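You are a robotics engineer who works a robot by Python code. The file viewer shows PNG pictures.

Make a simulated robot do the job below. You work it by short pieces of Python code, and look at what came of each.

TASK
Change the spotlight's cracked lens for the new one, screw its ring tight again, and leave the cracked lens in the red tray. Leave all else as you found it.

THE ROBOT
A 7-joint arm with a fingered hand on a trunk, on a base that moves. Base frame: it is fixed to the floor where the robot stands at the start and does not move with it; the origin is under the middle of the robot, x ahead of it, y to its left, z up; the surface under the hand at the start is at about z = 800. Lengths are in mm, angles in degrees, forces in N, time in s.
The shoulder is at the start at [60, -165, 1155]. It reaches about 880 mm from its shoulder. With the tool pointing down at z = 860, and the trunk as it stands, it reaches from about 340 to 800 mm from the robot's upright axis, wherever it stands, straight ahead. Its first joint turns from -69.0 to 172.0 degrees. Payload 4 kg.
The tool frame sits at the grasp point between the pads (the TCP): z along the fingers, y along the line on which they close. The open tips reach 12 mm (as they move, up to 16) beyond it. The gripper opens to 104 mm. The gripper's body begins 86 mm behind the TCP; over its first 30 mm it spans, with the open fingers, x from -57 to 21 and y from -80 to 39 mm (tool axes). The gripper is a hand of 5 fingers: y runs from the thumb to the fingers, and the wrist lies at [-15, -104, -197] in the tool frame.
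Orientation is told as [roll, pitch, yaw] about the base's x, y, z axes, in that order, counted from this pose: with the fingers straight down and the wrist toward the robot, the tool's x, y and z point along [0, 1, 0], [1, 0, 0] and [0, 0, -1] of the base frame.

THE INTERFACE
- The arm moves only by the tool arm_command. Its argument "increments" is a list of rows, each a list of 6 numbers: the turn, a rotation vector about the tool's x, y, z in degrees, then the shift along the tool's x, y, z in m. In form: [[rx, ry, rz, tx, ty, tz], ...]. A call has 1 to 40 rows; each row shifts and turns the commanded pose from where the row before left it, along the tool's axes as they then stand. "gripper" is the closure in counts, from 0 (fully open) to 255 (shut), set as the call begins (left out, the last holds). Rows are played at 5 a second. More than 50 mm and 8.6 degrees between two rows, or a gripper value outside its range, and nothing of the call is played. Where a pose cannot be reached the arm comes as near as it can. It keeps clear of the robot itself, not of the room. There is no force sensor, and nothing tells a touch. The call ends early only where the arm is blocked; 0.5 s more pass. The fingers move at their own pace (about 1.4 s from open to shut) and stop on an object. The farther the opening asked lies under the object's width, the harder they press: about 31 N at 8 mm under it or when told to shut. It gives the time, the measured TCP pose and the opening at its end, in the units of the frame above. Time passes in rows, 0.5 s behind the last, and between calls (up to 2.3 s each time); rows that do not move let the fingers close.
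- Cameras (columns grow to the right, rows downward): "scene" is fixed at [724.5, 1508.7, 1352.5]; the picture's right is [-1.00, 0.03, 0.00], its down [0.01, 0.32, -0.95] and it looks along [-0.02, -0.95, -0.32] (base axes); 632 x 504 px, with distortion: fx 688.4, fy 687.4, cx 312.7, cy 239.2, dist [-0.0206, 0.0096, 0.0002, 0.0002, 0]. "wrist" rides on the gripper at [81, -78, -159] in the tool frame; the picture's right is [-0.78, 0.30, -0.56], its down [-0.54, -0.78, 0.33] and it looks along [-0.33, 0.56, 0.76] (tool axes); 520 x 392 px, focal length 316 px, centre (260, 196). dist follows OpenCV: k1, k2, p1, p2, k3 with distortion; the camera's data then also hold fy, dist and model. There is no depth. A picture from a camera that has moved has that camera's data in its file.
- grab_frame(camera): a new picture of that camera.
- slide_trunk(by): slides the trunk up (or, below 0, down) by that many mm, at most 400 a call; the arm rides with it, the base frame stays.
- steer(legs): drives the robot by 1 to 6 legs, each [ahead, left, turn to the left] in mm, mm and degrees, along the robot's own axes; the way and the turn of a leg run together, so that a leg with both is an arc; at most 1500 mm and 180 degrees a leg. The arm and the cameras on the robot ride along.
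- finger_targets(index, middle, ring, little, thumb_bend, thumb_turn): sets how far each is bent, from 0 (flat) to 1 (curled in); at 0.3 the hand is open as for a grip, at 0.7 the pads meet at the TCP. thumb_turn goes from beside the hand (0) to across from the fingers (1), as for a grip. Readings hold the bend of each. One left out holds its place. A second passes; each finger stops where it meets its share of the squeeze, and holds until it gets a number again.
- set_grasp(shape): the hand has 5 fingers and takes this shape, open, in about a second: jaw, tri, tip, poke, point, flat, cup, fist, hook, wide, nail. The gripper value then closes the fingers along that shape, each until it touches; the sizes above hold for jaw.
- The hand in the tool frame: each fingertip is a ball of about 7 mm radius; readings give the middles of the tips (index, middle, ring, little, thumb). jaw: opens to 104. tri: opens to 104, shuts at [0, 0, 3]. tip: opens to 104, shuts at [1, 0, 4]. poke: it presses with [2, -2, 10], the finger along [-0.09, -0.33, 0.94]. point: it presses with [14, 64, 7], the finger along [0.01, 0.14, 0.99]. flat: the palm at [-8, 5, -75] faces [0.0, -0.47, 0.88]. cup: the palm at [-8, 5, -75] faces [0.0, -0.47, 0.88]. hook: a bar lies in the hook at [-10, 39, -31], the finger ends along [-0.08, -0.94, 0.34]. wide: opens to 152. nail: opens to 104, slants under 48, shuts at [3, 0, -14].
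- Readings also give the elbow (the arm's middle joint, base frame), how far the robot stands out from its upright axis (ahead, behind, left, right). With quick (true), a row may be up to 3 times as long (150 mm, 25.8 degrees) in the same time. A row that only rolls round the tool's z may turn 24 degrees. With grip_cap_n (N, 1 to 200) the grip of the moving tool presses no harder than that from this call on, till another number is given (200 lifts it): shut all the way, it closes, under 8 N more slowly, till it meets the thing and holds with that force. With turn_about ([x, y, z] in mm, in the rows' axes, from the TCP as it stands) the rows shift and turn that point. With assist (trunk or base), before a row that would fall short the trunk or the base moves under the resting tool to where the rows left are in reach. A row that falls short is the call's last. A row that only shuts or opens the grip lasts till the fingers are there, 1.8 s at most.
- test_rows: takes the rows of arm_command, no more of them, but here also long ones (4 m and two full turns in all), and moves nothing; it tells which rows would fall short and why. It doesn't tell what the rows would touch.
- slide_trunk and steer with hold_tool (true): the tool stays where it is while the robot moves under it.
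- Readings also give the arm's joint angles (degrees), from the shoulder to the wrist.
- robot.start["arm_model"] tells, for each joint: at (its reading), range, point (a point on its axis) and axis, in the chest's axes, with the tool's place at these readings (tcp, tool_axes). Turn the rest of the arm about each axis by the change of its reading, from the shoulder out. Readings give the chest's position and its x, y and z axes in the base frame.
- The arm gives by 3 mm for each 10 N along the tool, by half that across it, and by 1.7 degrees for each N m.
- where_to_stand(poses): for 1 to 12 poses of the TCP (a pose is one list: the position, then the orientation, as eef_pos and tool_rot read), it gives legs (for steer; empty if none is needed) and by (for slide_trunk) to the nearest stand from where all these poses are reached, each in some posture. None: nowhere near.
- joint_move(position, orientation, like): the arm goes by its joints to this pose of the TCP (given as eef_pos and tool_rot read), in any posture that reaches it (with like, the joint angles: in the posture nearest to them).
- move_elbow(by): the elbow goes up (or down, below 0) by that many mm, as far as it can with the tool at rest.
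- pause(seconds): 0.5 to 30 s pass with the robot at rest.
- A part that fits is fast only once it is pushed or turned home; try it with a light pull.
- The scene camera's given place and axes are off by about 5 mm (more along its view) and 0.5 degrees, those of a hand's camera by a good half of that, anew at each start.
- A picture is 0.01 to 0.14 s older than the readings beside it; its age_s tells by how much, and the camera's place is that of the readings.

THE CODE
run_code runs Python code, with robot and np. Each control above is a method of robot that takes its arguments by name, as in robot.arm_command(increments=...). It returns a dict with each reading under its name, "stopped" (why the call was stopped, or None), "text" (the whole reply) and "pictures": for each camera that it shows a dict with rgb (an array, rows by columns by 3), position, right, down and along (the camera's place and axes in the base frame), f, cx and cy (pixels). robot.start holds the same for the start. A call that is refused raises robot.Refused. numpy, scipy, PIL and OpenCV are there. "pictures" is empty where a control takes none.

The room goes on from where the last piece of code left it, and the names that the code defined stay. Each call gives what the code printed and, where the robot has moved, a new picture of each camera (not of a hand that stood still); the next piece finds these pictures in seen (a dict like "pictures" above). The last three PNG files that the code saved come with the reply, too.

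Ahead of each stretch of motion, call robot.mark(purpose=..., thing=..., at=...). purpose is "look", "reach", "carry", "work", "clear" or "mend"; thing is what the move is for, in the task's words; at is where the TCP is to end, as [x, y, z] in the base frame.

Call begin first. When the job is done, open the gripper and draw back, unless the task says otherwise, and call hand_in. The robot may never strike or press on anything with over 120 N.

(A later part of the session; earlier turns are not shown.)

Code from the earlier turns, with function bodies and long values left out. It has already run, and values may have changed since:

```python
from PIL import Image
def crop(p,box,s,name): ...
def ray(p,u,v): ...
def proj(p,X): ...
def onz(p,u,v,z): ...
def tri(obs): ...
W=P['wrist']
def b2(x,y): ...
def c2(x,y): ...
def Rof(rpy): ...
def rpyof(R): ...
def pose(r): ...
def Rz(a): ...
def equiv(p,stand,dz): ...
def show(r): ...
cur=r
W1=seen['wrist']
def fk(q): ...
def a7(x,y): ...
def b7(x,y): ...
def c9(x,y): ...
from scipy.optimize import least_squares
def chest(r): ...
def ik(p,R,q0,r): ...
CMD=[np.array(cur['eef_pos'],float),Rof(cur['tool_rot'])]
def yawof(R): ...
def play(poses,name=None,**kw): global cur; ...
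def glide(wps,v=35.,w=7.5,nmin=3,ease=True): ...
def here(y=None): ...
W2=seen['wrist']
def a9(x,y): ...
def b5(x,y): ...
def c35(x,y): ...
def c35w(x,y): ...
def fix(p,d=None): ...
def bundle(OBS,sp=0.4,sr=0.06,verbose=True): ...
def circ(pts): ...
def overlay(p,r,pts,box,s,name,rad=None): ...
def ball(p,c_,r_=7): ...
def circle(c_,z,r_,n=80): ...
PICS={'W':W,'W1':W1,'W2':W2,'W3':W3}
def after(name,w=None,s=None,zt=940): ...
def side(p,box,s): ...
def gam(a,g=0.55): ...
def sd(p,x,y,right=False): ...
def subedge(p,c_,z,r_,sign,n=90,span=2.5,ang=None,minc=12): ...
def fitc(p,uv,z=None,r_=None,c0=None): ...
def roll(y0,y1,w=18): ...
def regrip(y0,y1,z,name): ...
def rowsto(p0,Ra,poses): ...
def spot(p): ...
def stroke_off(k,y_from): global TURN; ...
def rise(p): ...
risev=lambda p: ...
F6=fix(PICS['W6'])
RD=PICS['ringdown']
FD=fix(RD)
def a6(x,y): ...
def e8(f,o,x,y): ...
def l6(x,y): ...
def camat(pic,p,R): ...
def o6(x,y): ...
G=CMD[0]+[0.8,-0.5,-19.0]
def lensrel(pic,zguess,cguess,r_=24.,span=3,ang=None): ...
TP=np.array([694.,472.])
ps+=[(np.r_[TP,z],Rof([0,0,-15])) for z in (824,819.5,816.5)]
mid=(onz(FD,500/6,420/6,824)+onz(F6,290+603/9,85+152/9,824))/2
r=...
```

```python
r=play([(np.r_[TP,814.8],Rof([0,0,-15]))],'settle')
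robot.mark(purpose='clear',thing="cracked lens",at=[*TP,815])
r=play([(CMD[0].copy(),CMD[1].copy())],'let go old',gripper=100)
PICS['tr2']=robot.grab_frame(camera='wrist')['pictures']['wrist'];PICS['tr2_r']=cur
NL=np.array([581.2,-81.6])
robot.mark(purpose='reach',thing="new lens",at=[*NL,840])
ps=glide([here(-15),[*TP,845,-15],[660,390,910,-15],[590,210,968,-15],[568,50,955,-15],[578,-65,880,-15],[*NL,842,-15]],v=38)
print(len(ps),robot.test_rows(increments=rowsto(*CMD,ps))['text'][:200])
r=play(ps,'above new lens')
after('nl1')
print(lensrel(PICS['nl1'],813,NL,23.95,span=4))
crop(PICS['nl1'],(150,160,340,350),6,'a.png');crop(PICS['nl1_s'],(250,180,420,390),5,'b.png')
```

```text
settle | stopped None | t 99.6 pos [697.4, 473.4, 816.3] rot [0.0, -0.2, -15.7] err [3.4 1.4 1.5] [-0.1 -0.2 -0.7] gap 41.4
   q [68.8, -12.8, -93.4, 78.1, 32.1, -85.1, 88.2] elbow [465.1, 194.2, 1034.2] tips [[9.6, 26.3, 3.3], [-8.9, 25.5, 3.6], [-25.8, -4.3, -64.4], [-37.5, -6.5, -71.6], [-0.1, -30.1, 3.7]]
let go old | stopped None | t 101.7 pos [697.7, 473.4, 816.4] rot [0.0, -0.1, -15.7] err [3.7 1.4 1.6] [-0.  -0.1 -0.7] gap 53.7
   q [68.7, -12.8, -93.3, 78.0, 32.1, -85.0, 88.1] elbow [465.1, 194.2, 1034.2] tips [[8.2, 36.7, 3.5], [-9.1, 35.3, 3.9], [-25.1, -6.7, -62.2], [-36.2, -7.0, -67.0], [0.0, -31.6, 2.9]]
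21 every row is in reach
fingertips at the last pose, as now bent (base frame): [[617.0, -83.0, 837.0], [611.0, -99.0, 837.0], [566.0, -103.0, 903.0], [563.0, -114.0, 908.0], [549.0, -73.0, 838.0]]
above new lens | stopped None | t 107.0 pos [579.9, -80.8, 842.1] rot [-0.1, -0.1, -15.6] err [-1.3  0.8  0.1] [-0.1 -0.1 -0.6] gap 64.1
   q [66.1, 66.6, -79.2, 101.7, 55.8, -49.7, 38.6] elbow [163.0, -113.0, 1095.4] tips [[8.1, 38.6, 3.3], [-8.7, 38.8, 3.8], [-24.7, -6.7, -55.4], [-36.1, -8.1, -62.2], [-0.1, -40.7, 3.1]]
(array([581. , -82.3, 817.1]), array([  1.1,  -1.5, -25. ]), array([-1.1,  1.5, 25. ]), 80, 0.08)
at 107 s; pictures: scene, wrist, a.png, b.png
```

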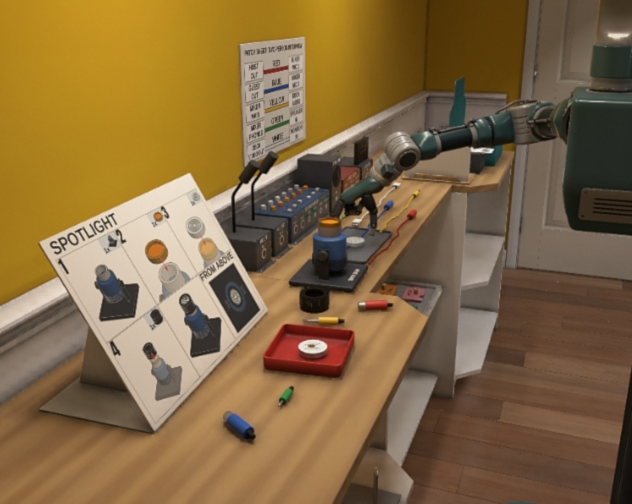

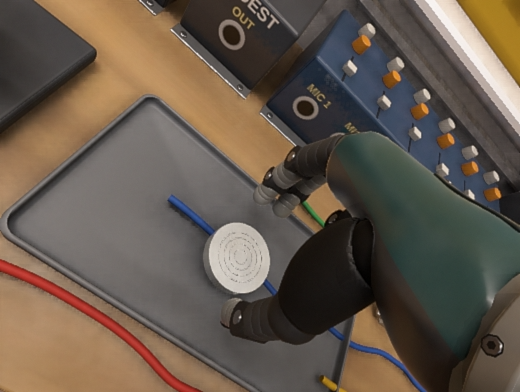

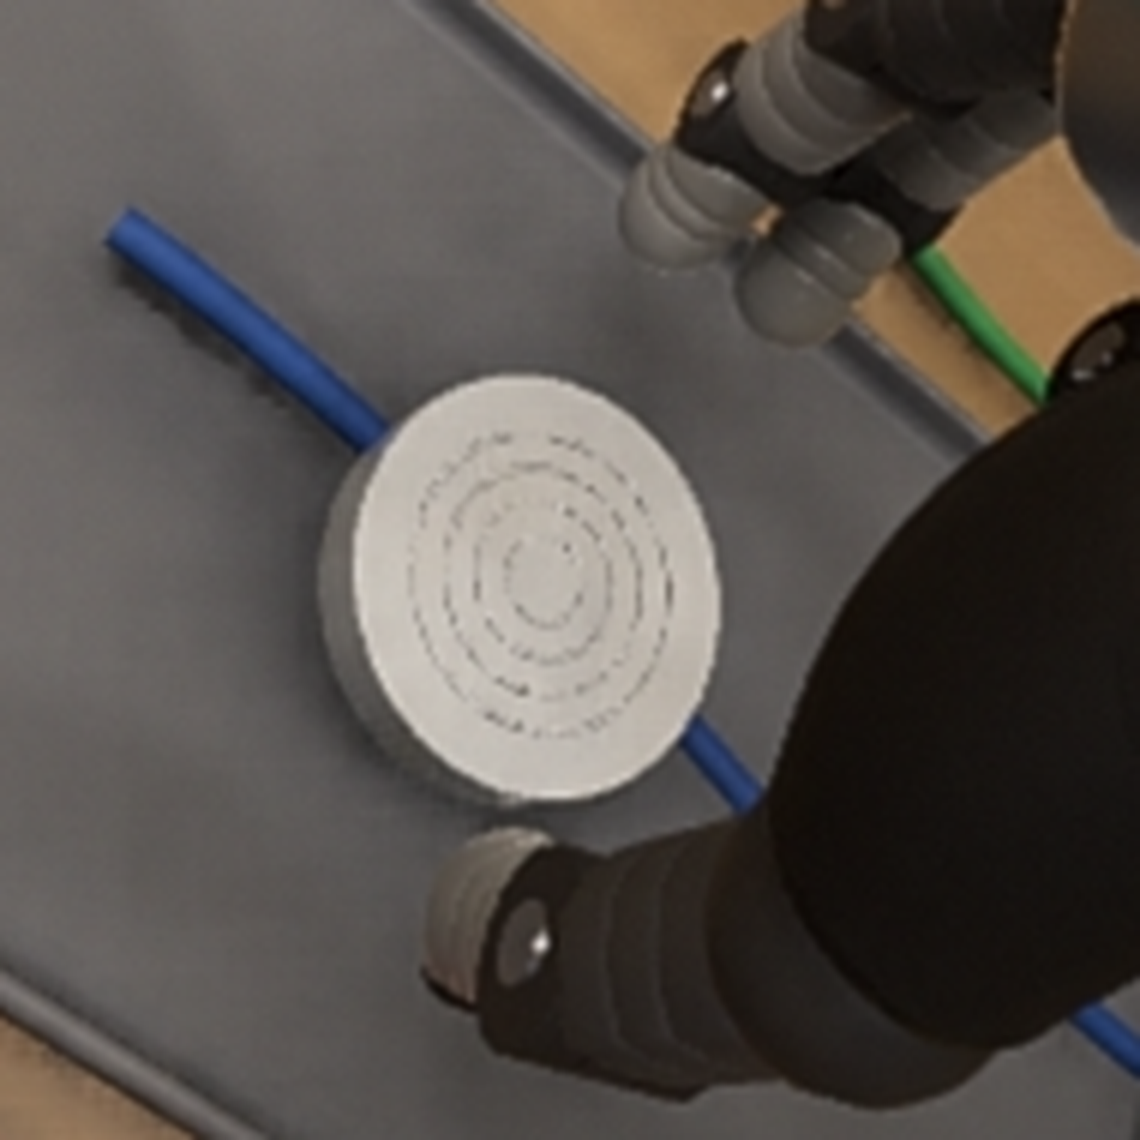

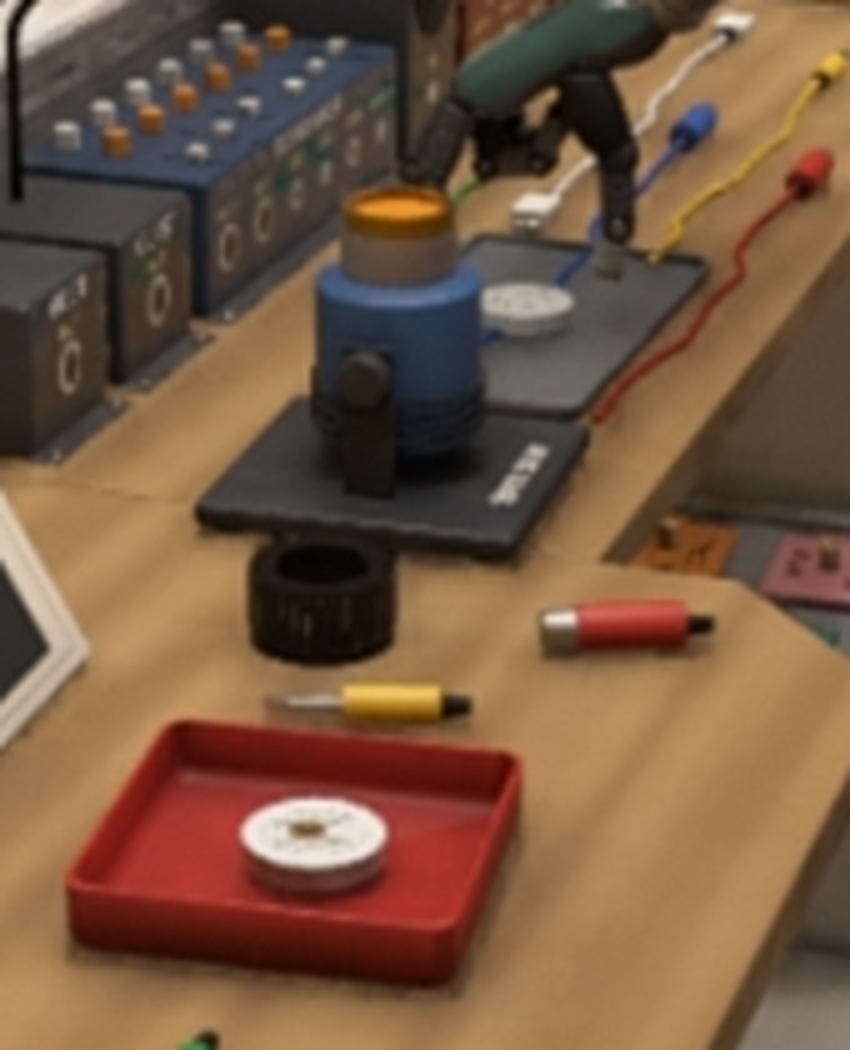

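```python
G2=CMD[0]+[1.1,-1.5,-23.8]
robot.mark(purpose='reach',thing="new lens",at=[581,-82.3,818])
r=play(glide([here(-15),[*G2,-15]],v=9,nmin=4),'at new lens')
after('nl2')
lr=lensrel(PICS['nl2'],816.5,[581,-82],23.95);print(lr)
crop(PICS['nl2'],(170,160,340,340),6,'a.png');crop(PICS['nl2_s'],(320,200,400,270),11,'b.png')
```

```text
at new lens | stopped None | t 108.3 pos [582.0, -82.0, 818.2] rot [-0.1, -0.1, -15.7] err [-0.3  1.1 -0. ] [-0.1 -0.1 -0.7] gap 64.1
   q [63.6, 65.4, -79.7, 99.5, 53.7, -46.9, 39.2] elbow [165.1, -114.4, 1082.8] tips [[8.1, 38.6, 3.3], [-8.7, 38.8, 3.8], [-24.7, -6.7, -55.4], [-36.1, -8.1, -62.2], [-0.1, -40.7, 3.1]]
(array([581.6, -81.5, 817.1]), array([-0.4,  0.5, -1.1]), array([ 0.4, -0.5,  1.1]), 90, 0.07)
at 108 s; pictures: scene, wrist, a.png, b.png
```

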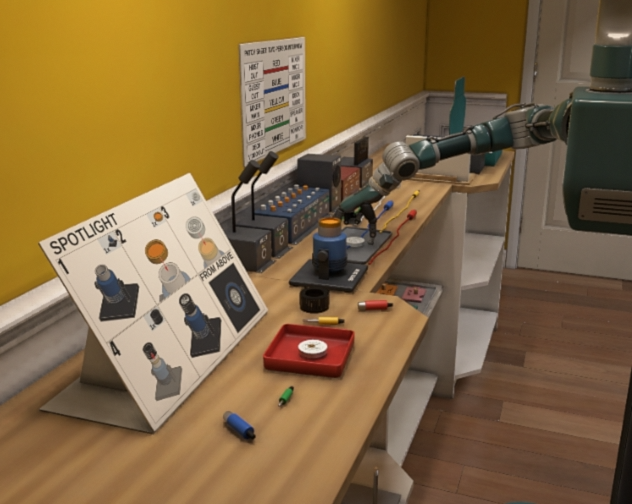

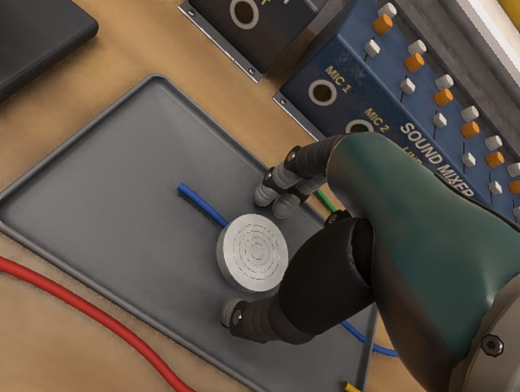

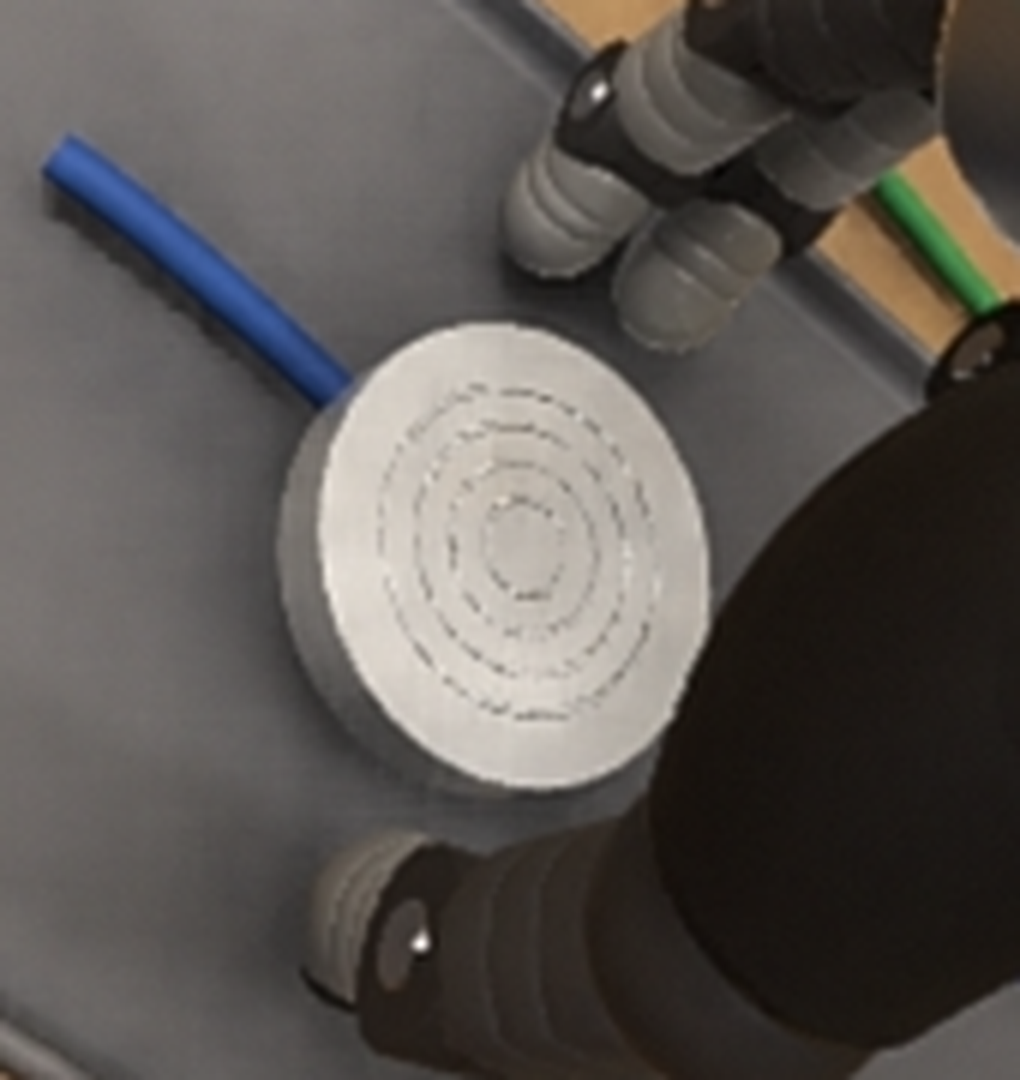

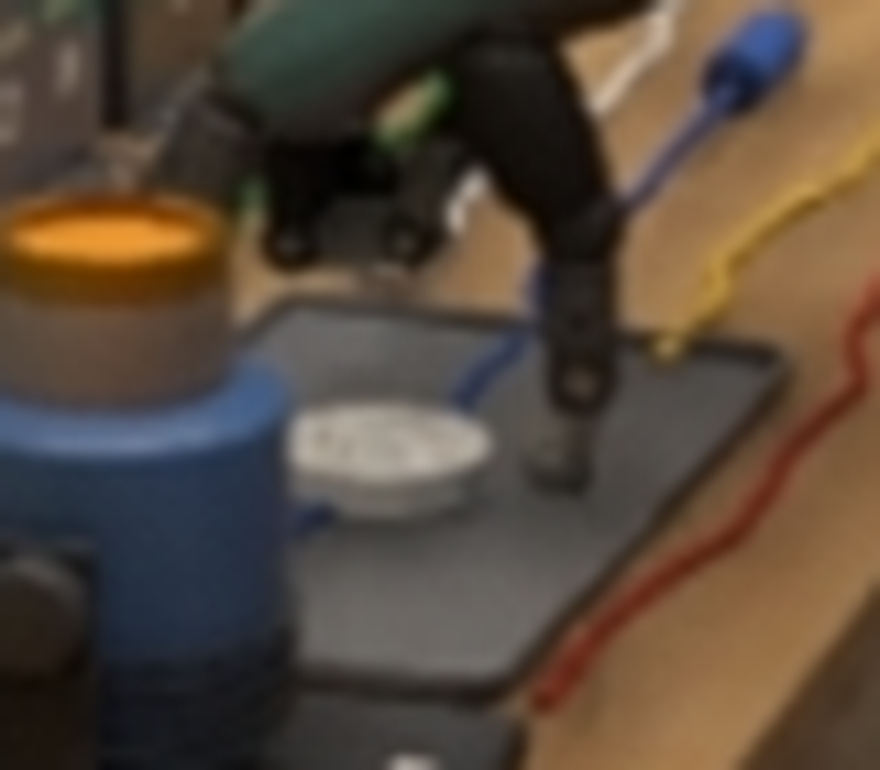

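```python
r=play([(CMD[0].copy(),CMD[1].copy())],'pinch new',gripper=255,grip_cap_n=8)
if 38<r['finger_gap']<52:
    robot.mark(purpose='carry',thing="new lens",at=[581,-82,850])
    ps=[(G2+[0,0,d],Rof([0,0,-15])) for d in (2,6,13,22,32)]
    r=play(ps,'lift new')
after('nl3')
p,R=pose(cur)
lr=lensrel(PICS['nl3'],p[2]-1.5,p[:2],23.95);print(lr)
crop(PICS['nl3'],(170,160,340,340),6,'a.png');crop(PICS['nl3_s'],(320,190,400,270),11,'b.png')
```

```text
pinch new | stopped None | t 110.2 pos [582.0, -81.9, 818.3] rot [-0.1, -0.1, -15.7] err [-0.3  1.2  0.1] [-0.1 -0.1 -0.7] gap 40.8
   q [63.6, 65.4, -79.7, 99.5, 53.7, -46.9, 39.2] elbow [165.1, -114.4, 1082.8] tips [[8.7, 26.2, 3.6], [-8.7, 26.5, 3.6], [-23.7, -6.3, -60.7], [-36.0, -7.8, -66.7], [0.8, -30.0, 3.0]]
lift new | stopped None | t 111.7 pos [581.7, -82.0, 848.6] rot [-0.1, -0.1, -15.7] err [-0.6  1.1 -1.6] [-0.1 -0.1 -0.7] gap 25.7
   q [66.2, 66.7, -78.0, 101.6, 56.9, -50.7, 37.5] elbow [161.8, -116.3, 1095.4] tips [[8.8, 18.3, 3.3], [-8.1, 18.3, 3.9], [-24.9, -7.4, -56.3], [-36.3, -7.4, -62.7], [-0.3, -20.3, 2.6]]
(array([581.1, -79.8, 849.3]), array([-0.6,  2.2,  0.7]), array([ 1.9, -1.1, -0.7]), 59, 0.97)
at 112 s; pictures: scene, wrist, a.png, b.png
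```

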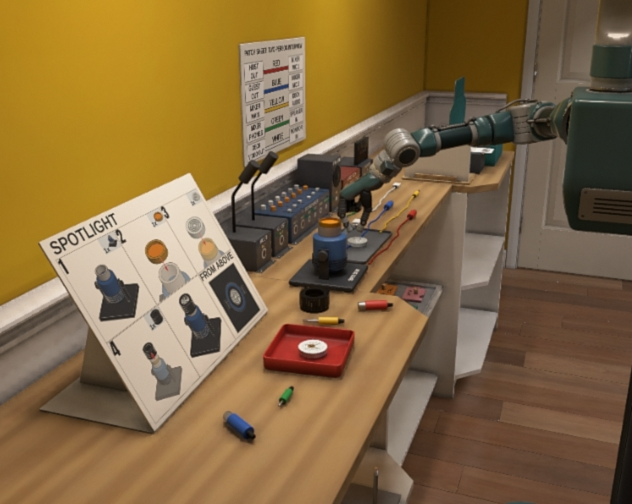

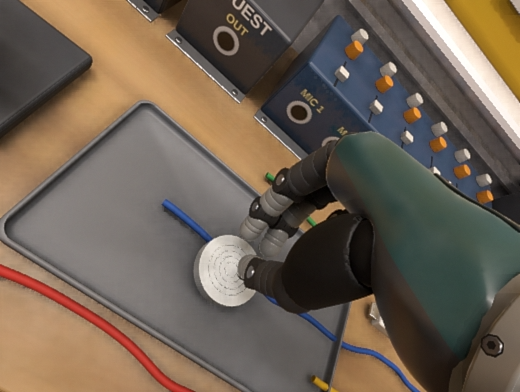

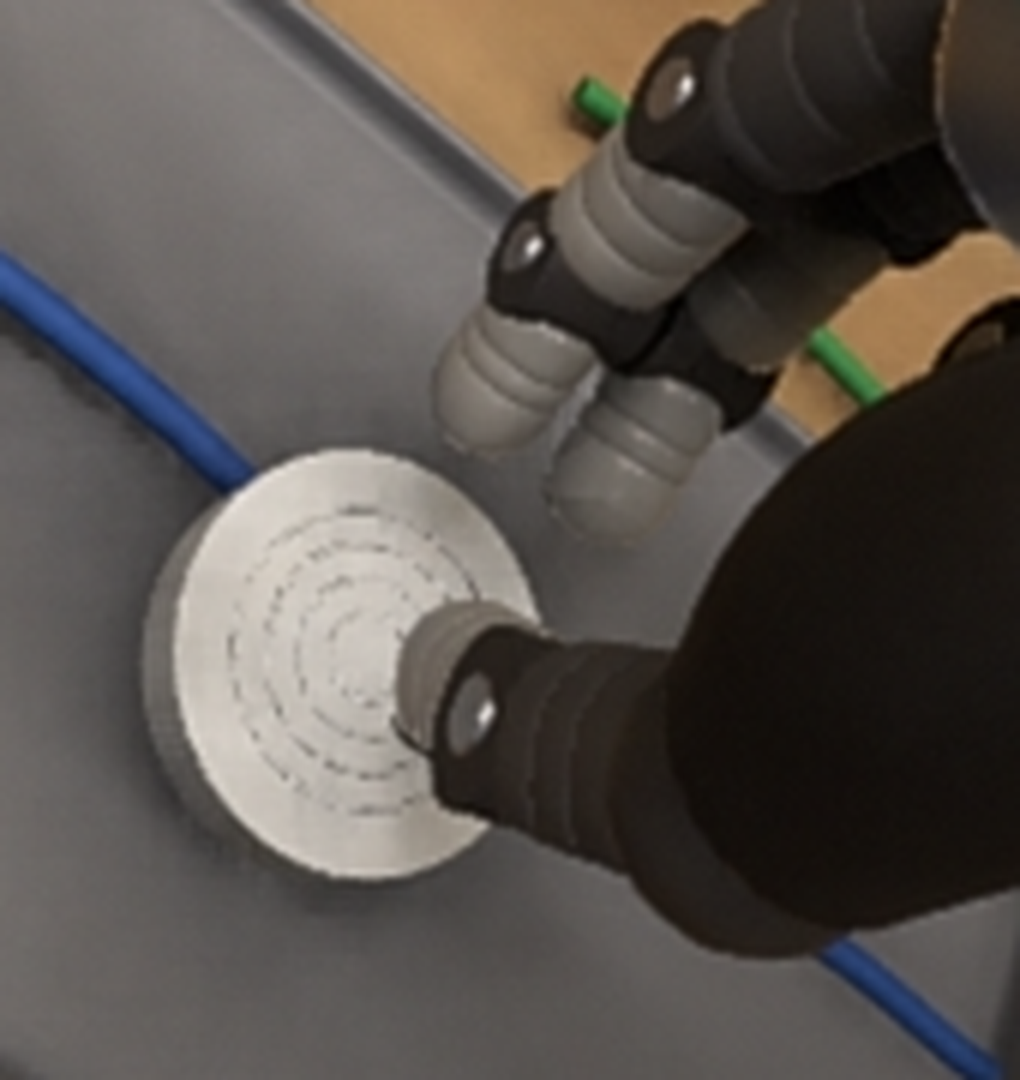

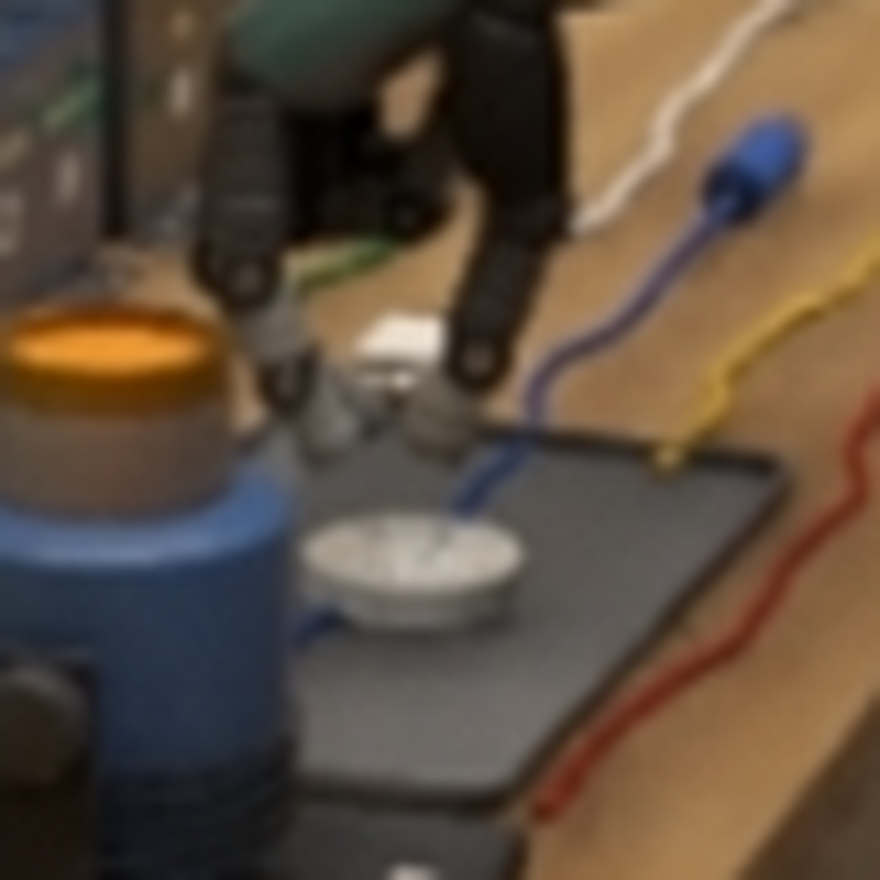

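```python
for n in ('nl1','nl2','nl3'):
    r_=PICS[n+'_r'];p,R=pose(r_);f=camat(PICS[n],p,R)
    c0=[581,-82] if n!='nl3' else onz(f,170+360/6,160+665/6,817)[:2]
    uv=subedge(f,c0,817,23.95,-1,n=90,span=3)
    def res(x):
        X=np.array([onz(f,u,v,x[2]) for u,v in uv]);return np.linalg.norm(X[:,:2]-x[:2],axis=1)-23.95
    x=least_squares(res,[*c0,817],loss='cauchy',f_scale=0.2).x
    print(n,x,R.T@(x-p),len(uv))
    overlay(f,r_,[circle(x[:2],x[2],23.95,120),circle(x[:2],x[2]-8,23.95,120),circle(x[:2],x[2]-11,23.95,120)],(185,205,295,315),9,{'nl1':'c.png','nl2':'a.png','nl3':'b.png'}[n])
    PICS[n+'_f']=f;PICS[n+'_x']=x
f1,f2,f3=[PICS[n+'_f'] for n in ('nl1','nl2','nl3')]
print('blue end',tri([(f1,150+118/6-.5,160+228/6-.5),(f2,170+55/6-.5,160+155/6-.5),(fix(W2),*b5(423,838)[1:]),(fix(W1),*b7(428,420)[1:]),(fix(W),*c2(481,690)[1:])]))
print('lens centre',tri([(f1,150+543/6-.5,160+580/6-.5),(f2,170+524/6-.5,160+545/6-.5),(fix(W2),*b5(551,716)[1:]),(fix(W1),*b7(638,559)[1:]),(fix(W),*c2(577,825)[1:])]))
```

```text
nl1 [581.  -82.3 817.2] [-1.1  1.4 24.9] 90
nl2 [581.6 -81.4 817.1] [ 0.4 -0.6  1.1] 90
nl3 [574.8 -81.2 816.5] [-1.  -6.9 32.1] 83
blue end (array([610.6, -27.6, 809.2]), [1.1, 0.7, 0.5, 1.4, 0.7])
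lens centre (array([581.6, -82.1, 814.2]), [1.1, 1.1, 0.9, 1.3, 1.1])
at 112 s; pictures: c.png, a.png, b.png
```

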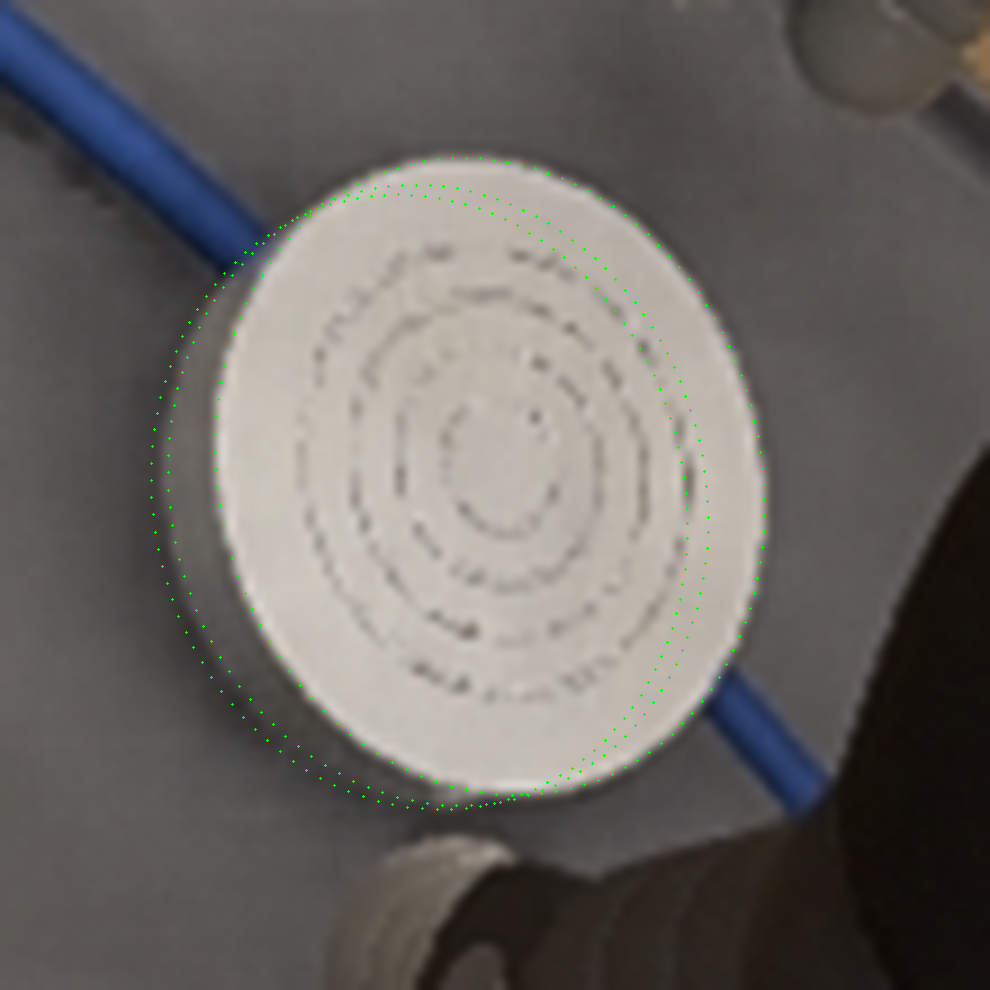

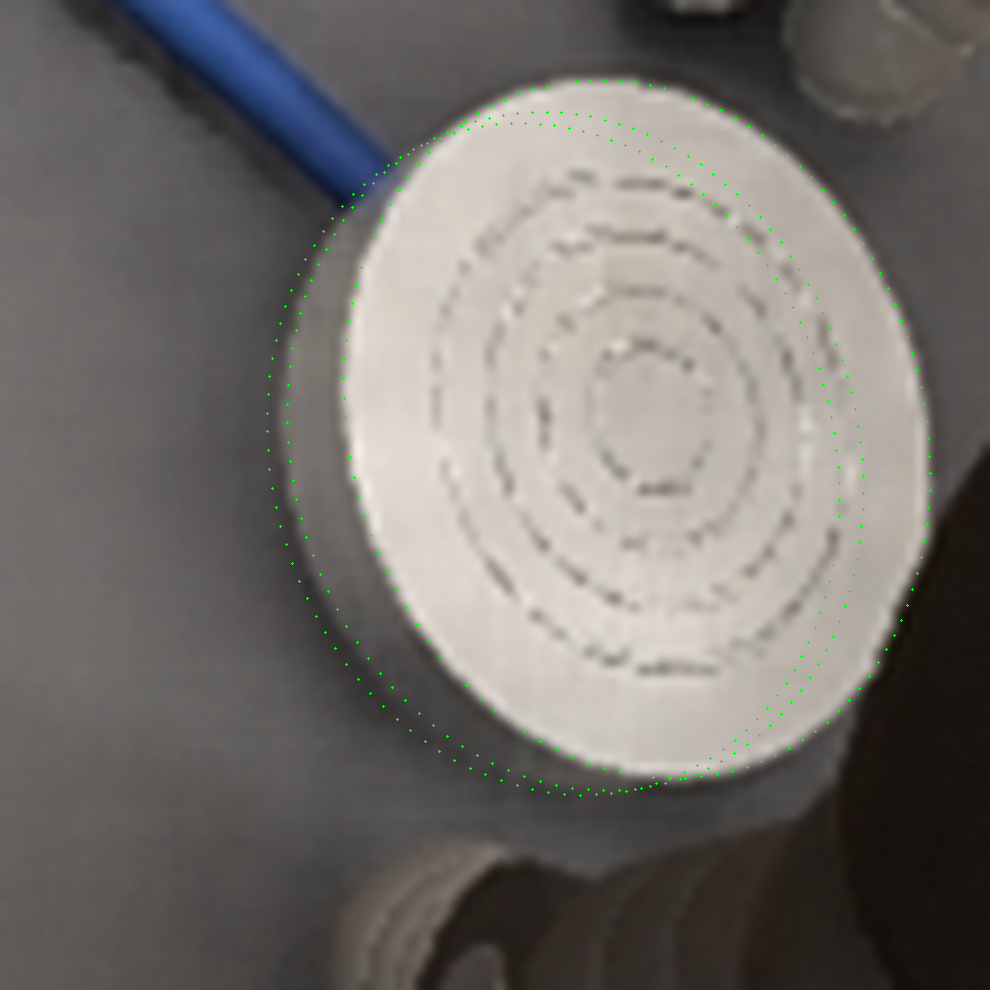

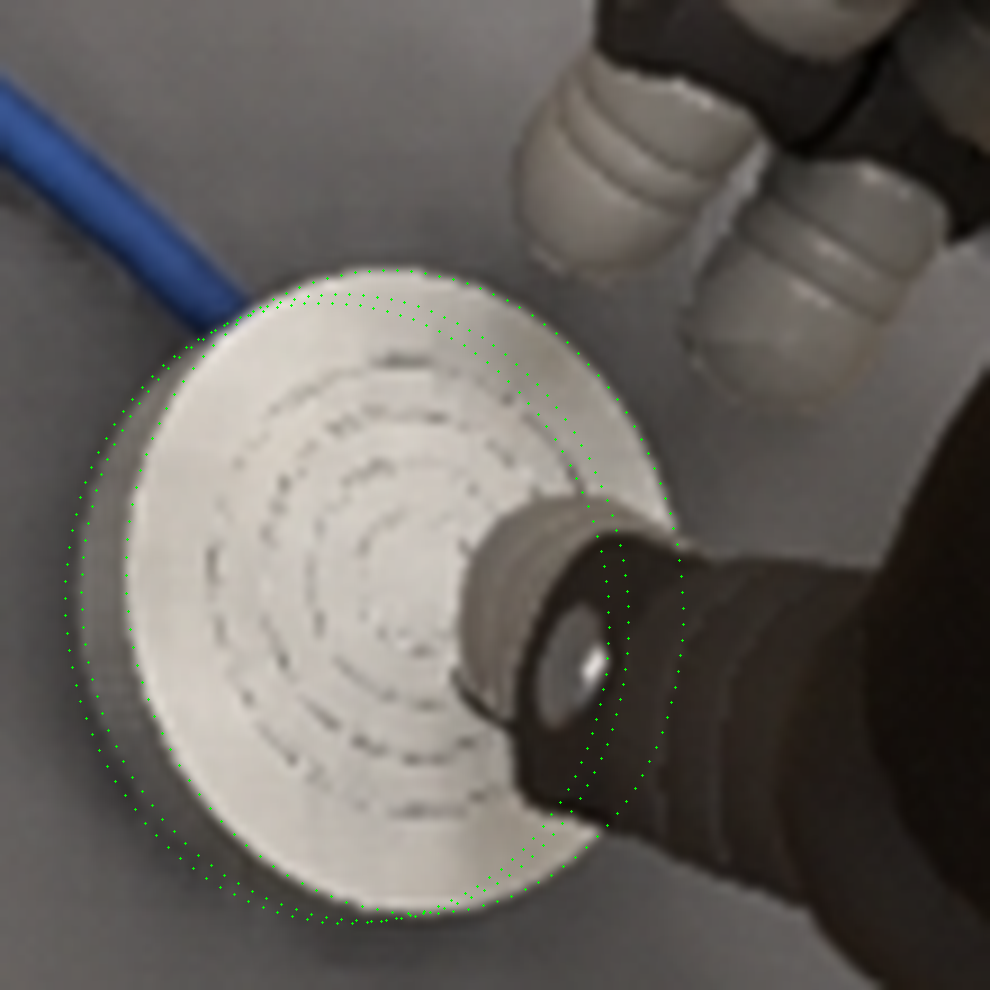

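```python
def lensin(n,guess=(0,0,1.5),r_=23.95):
    p,R=pose(PICS[n+'_r']);f=camat(PICS[n],p,R);c_=p+R@np.array(guess)
    x=c_
    for span in (3,1.5):
        uv=subedge(f,x[:2],x[2],r_,-1,n=120,span=span)
        def res(x):
            X=np.array([onz(f,u,v,x[2]) for u,v in uv]);return np.linalg.norm(X[:,:2]-x[:2],axis=1)-r_
        s=least_squares(res,x,loss='cauchy',f_scale=0.1);x=s.x
    return x,R.T@(x-p),len(uv),round(float(np.median(np.abs(s.fun))),2)
for n in ('ol2','ol3','ol4','tr1','tr2','nl2'): print(n,lensin(n),PICS[n+'_r']['eef_pos'])
Image.fromarray(gam(np.hstack([side(PICS[n],(205,185,305,325),5) for n in ('ol4','tr1','tr2')]),0.7)).save('a.png')
Image.fromarray(gam(np.hstack([side(PICS['ol3_s'],(305,195,355,235),14),side(PICS['ol4_s'],(305,185,355,225),14)]),0.7)).save('b.png')
Image.fromarray(gam(np.hstack([side(PICS['nl2_s'],(335,215,385,255),14),side(PICS['tr1_s'],(290,320,340,360),14)]),0.7)).save('c.png')
```

```text
ol2 (array([652.8, 130.1, 940.1]), array([-0.4, -0.7,  1.4]), 110, 0.06) [653.6, 130.4, 941.5]
ol3 (array([651.7, 130.2, 940.2]), array([-0.5, -1.8,  1.5]), 96, 0.09) [653.6, 130.4, 941.7]
ol4 (array([653.1, 128.4, 962.4]), array([-0.5, -0.5,  1.2]), 99, 0.11) [653.7, 128.8, 963.6]
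tr1 (array([696.6, 473.4, 816.2]), array([-0.2, -0.6,  0.4]), 95, 0.09) [697.3, 473.5, 816.6]
tr2 (array([697.8, 472.9, 816.8]), array([-0.4,  0.2, -0.4]), 98, 0.07) [697.7, 473.4, 816.4]
nl2 (array([581.6, -81.4, 817.2]), array([ 0.4, -0.6,  1. ]), 120, 0.07) [582.0, -82.0, 818.2]
at 112 s; pictures: a.png, b.png, c.png
```

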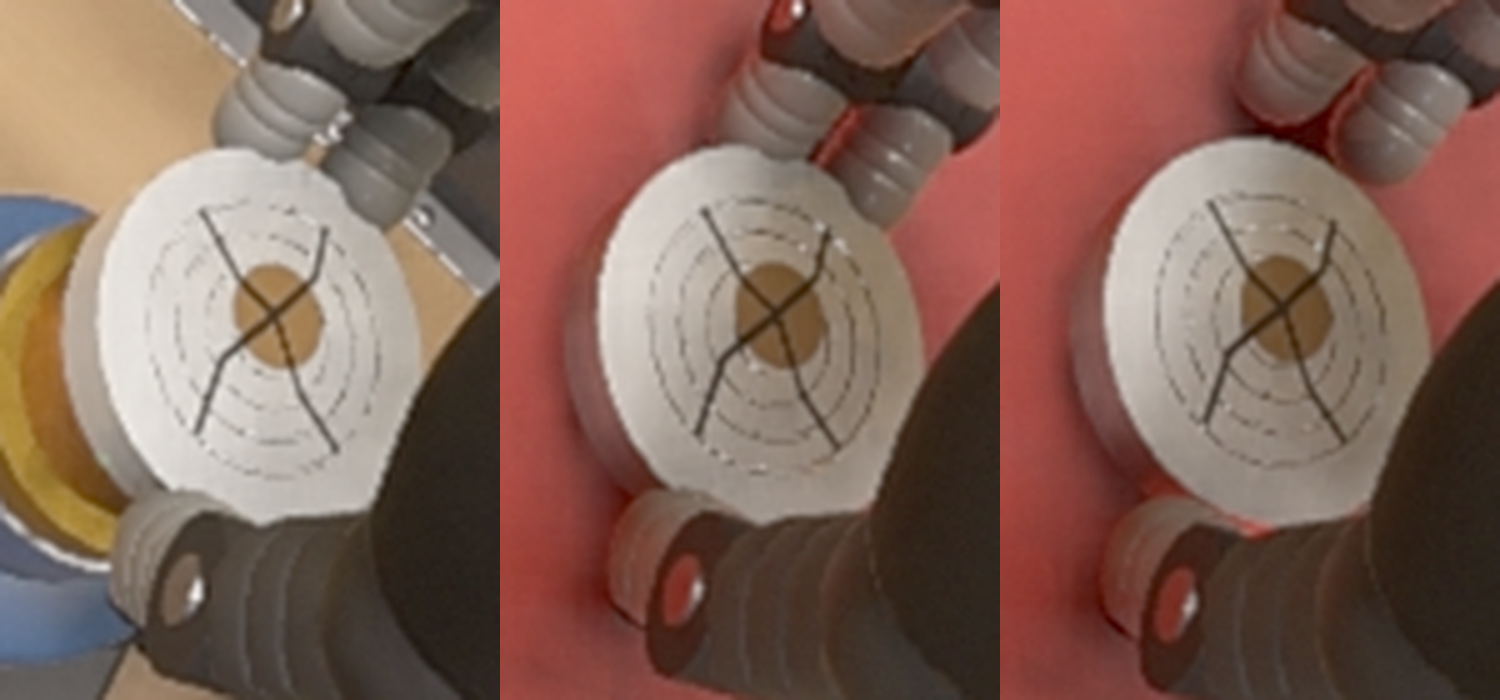

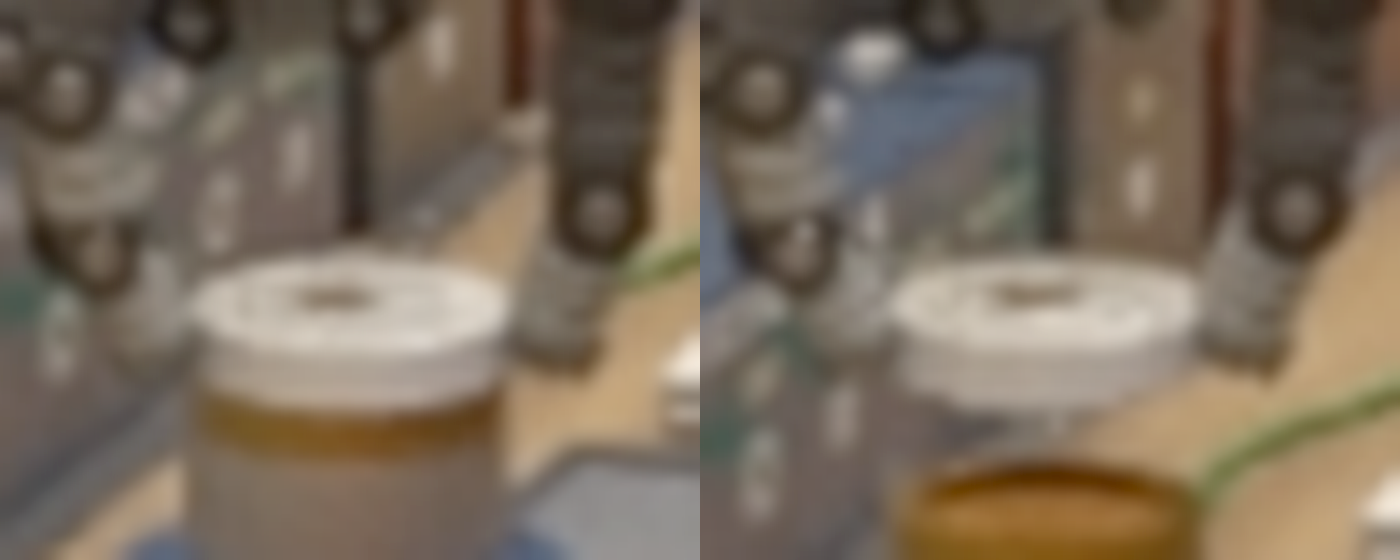

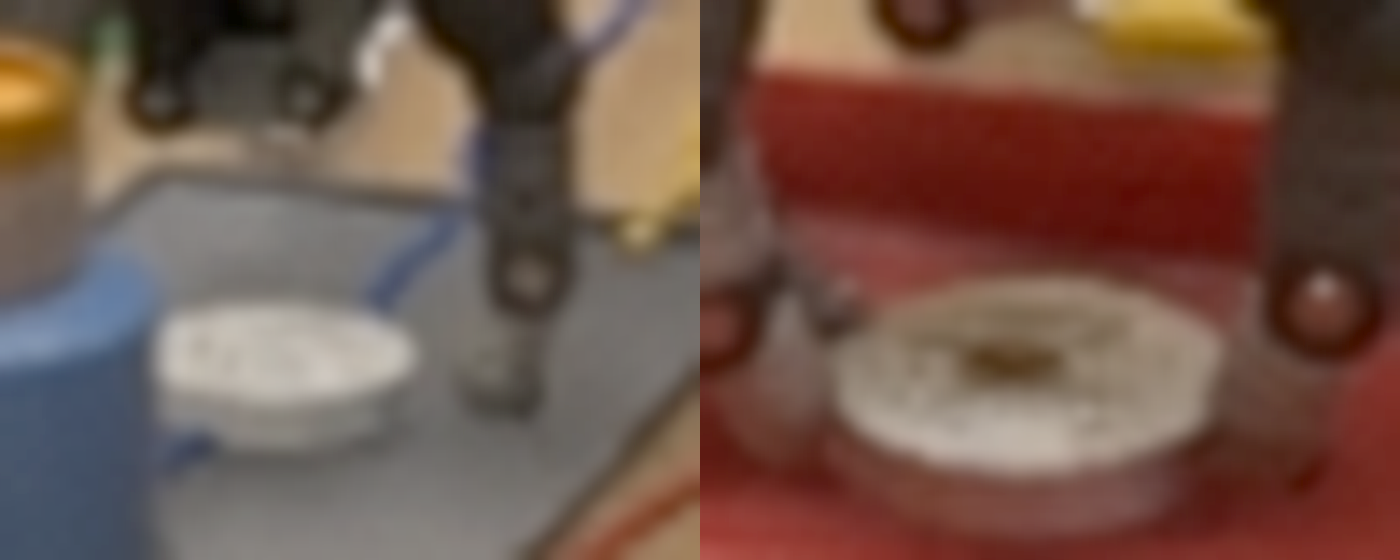

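```python
G3=np.array([G2[0]-6.3,G2[1]+0.8,G2[2]-3.2]);print(G3,CMD[0])
robot.mark(purpose='mend',thing="new lens",at=[575.3,-81.2,816])
z0=CMD[0][2];c0=CMD[0].copy()
ps=[(np.r_[c0[:2]+(G3[:2]-c0[:2])*k,z0-d],Rof([0,0,-15])) for k,d in ((0.2,0.3),(0.5,1),(0.8,3),(1,7),(1,13),(1,20),(1,26),(1,31),(1,z0-G3[2]))]
r=play(ps,'at new lens 2',gripper=108,grip_cap_n=200)
after('nl4');print(lensin('nl4',(0,0,0)))
crop(PICS['nl4'],(170,160,340,340),6,'a.png');crop(PICS['nl4_s'],(320,200,400,270),11,'b.png')
```

```text
[576.  -82.3 815. ] [582.3 -83.1 850.2]
at new lens 2 | stopped None | t 114.8 pos [575.4, -82.0, 816.5] rot [-0.1, -0.2, -15.7] err [-0.6  0.3  1.5] [-0.1 -0.2 -0.7] gap 60.0
   q [62.3, 66.4, -78.8, 100.6, 53.1, -46.8, 39.5] elbow [160.3, -110.9, 1087.1] tips [[9.4, 37.2, 4.8], [-9.0, 36.0, 3.6], [-24.8, -7.1, -55.2], [-36.2, -8.3, -62.7], [-0.5, -37.6, 3.1]]
(array([574.5, -81.4, 817.1]), array([ 0.3, -1. , -0.6]), 113, 0.08)
at 115 s; pictures: scene, wrist, a.png, b.png
```

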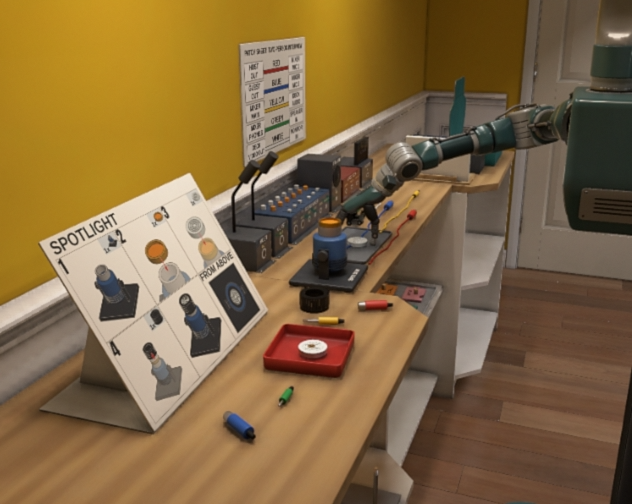

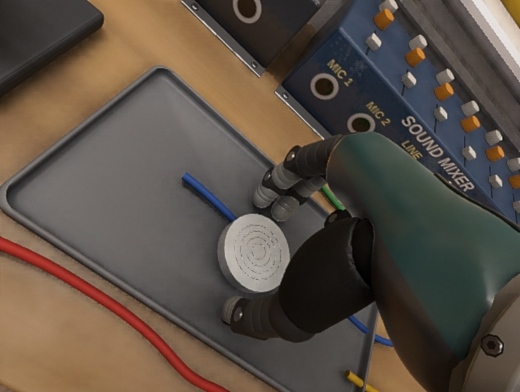

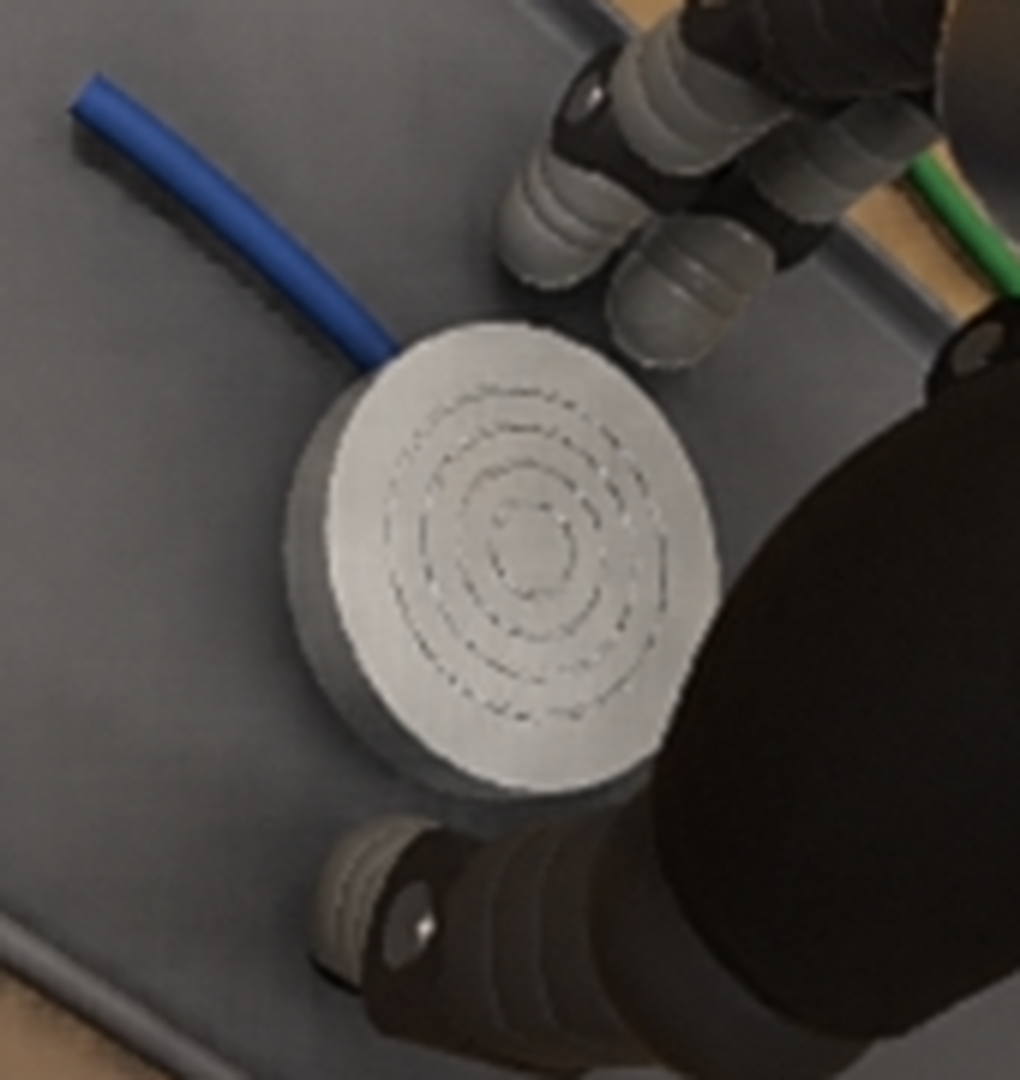

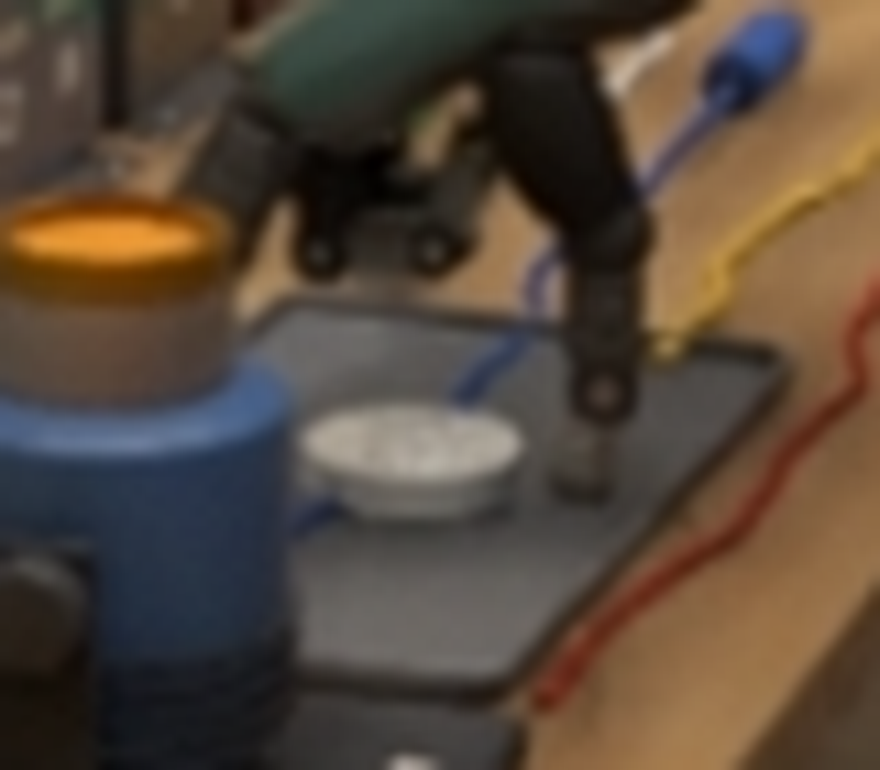

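```python
r=play([(CMD[0].copy(),CMD[1].copy())],'pinch new 2',gripper=255,grip_cap_n=12)
after('nl5');print(lensin('nl5',(0,-1,-0.5)))
if 36<r['finger_gap']<52:
    robot.mark(purpose='carry',thing="new lens",at=[575.3,-81.2,822])
    ps=[(G3+[0,0,d],Rof([0,0,-15])) for d in (1.5,3.5,6,8.5)]
    r=play(ps,'lift new 2')
    after('nl6');print(lensin('nl6',(0,-1,-0.5)))
Image.fromarray(gam(np.hstack([side(PICS[n],(205,185,305,325),7) for n in ('nl5','nl6')]),0.8)).save('a.png')
crop(PICS['nl6_s'],(320,200,400,270),11,'b.png')
```

```text
pinch new 2 | stopped None | t 115.5 pos [575.1, -82.0, 816.6] rot [0.0, -0.1, -15.6] err [-0.9  0.3  1.6] [-0.  -0.1 -0.6] gap 49.6
   q [62.3, 66.4, -78.8, 100.6, 53.3, -46.8, 39.3] elbow [160.3, -110.9, 1087.1] tips [[9.7, 29.8, 3.1], [-8.6, 28.2, 3.8], [-24.8, -7.1, -55.2], [-36.2, -8.3, -62.7], [0.5, -34.8, 3.1]]
(array([574.7, -81.4, 817.1]), array([ 0.4, -0.6, -0.5]), 113, 0.06)
lift new 2 | stopped None | t 116.8 pos [575.4, -82.3, 821.7] rot [-0.1, -0.1, -15.7] err [-0.6  0.  -1.8] [-0.1 -0.1 -0.7] gap 38.9
   q [62.9, 66.6, -78.4, 101.2, 53.8, -47.7, 39.1] elbow [159.5, -114.3, 1087.6] tips [[9.0, 23.8, 4.3], [-8.1, 24.1, 4.0], [-24.5, -7.8, -60.6], [-35.8, -6.7, -65.5], [0.6, -31.6, 3.8]]
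(array([573.2, -81.3, 820.7]), array([ 0.3, -2.4,  1. ]), 100, 0.15)
at 117 s; pictures: scene, wrist, a.png, b.png
```

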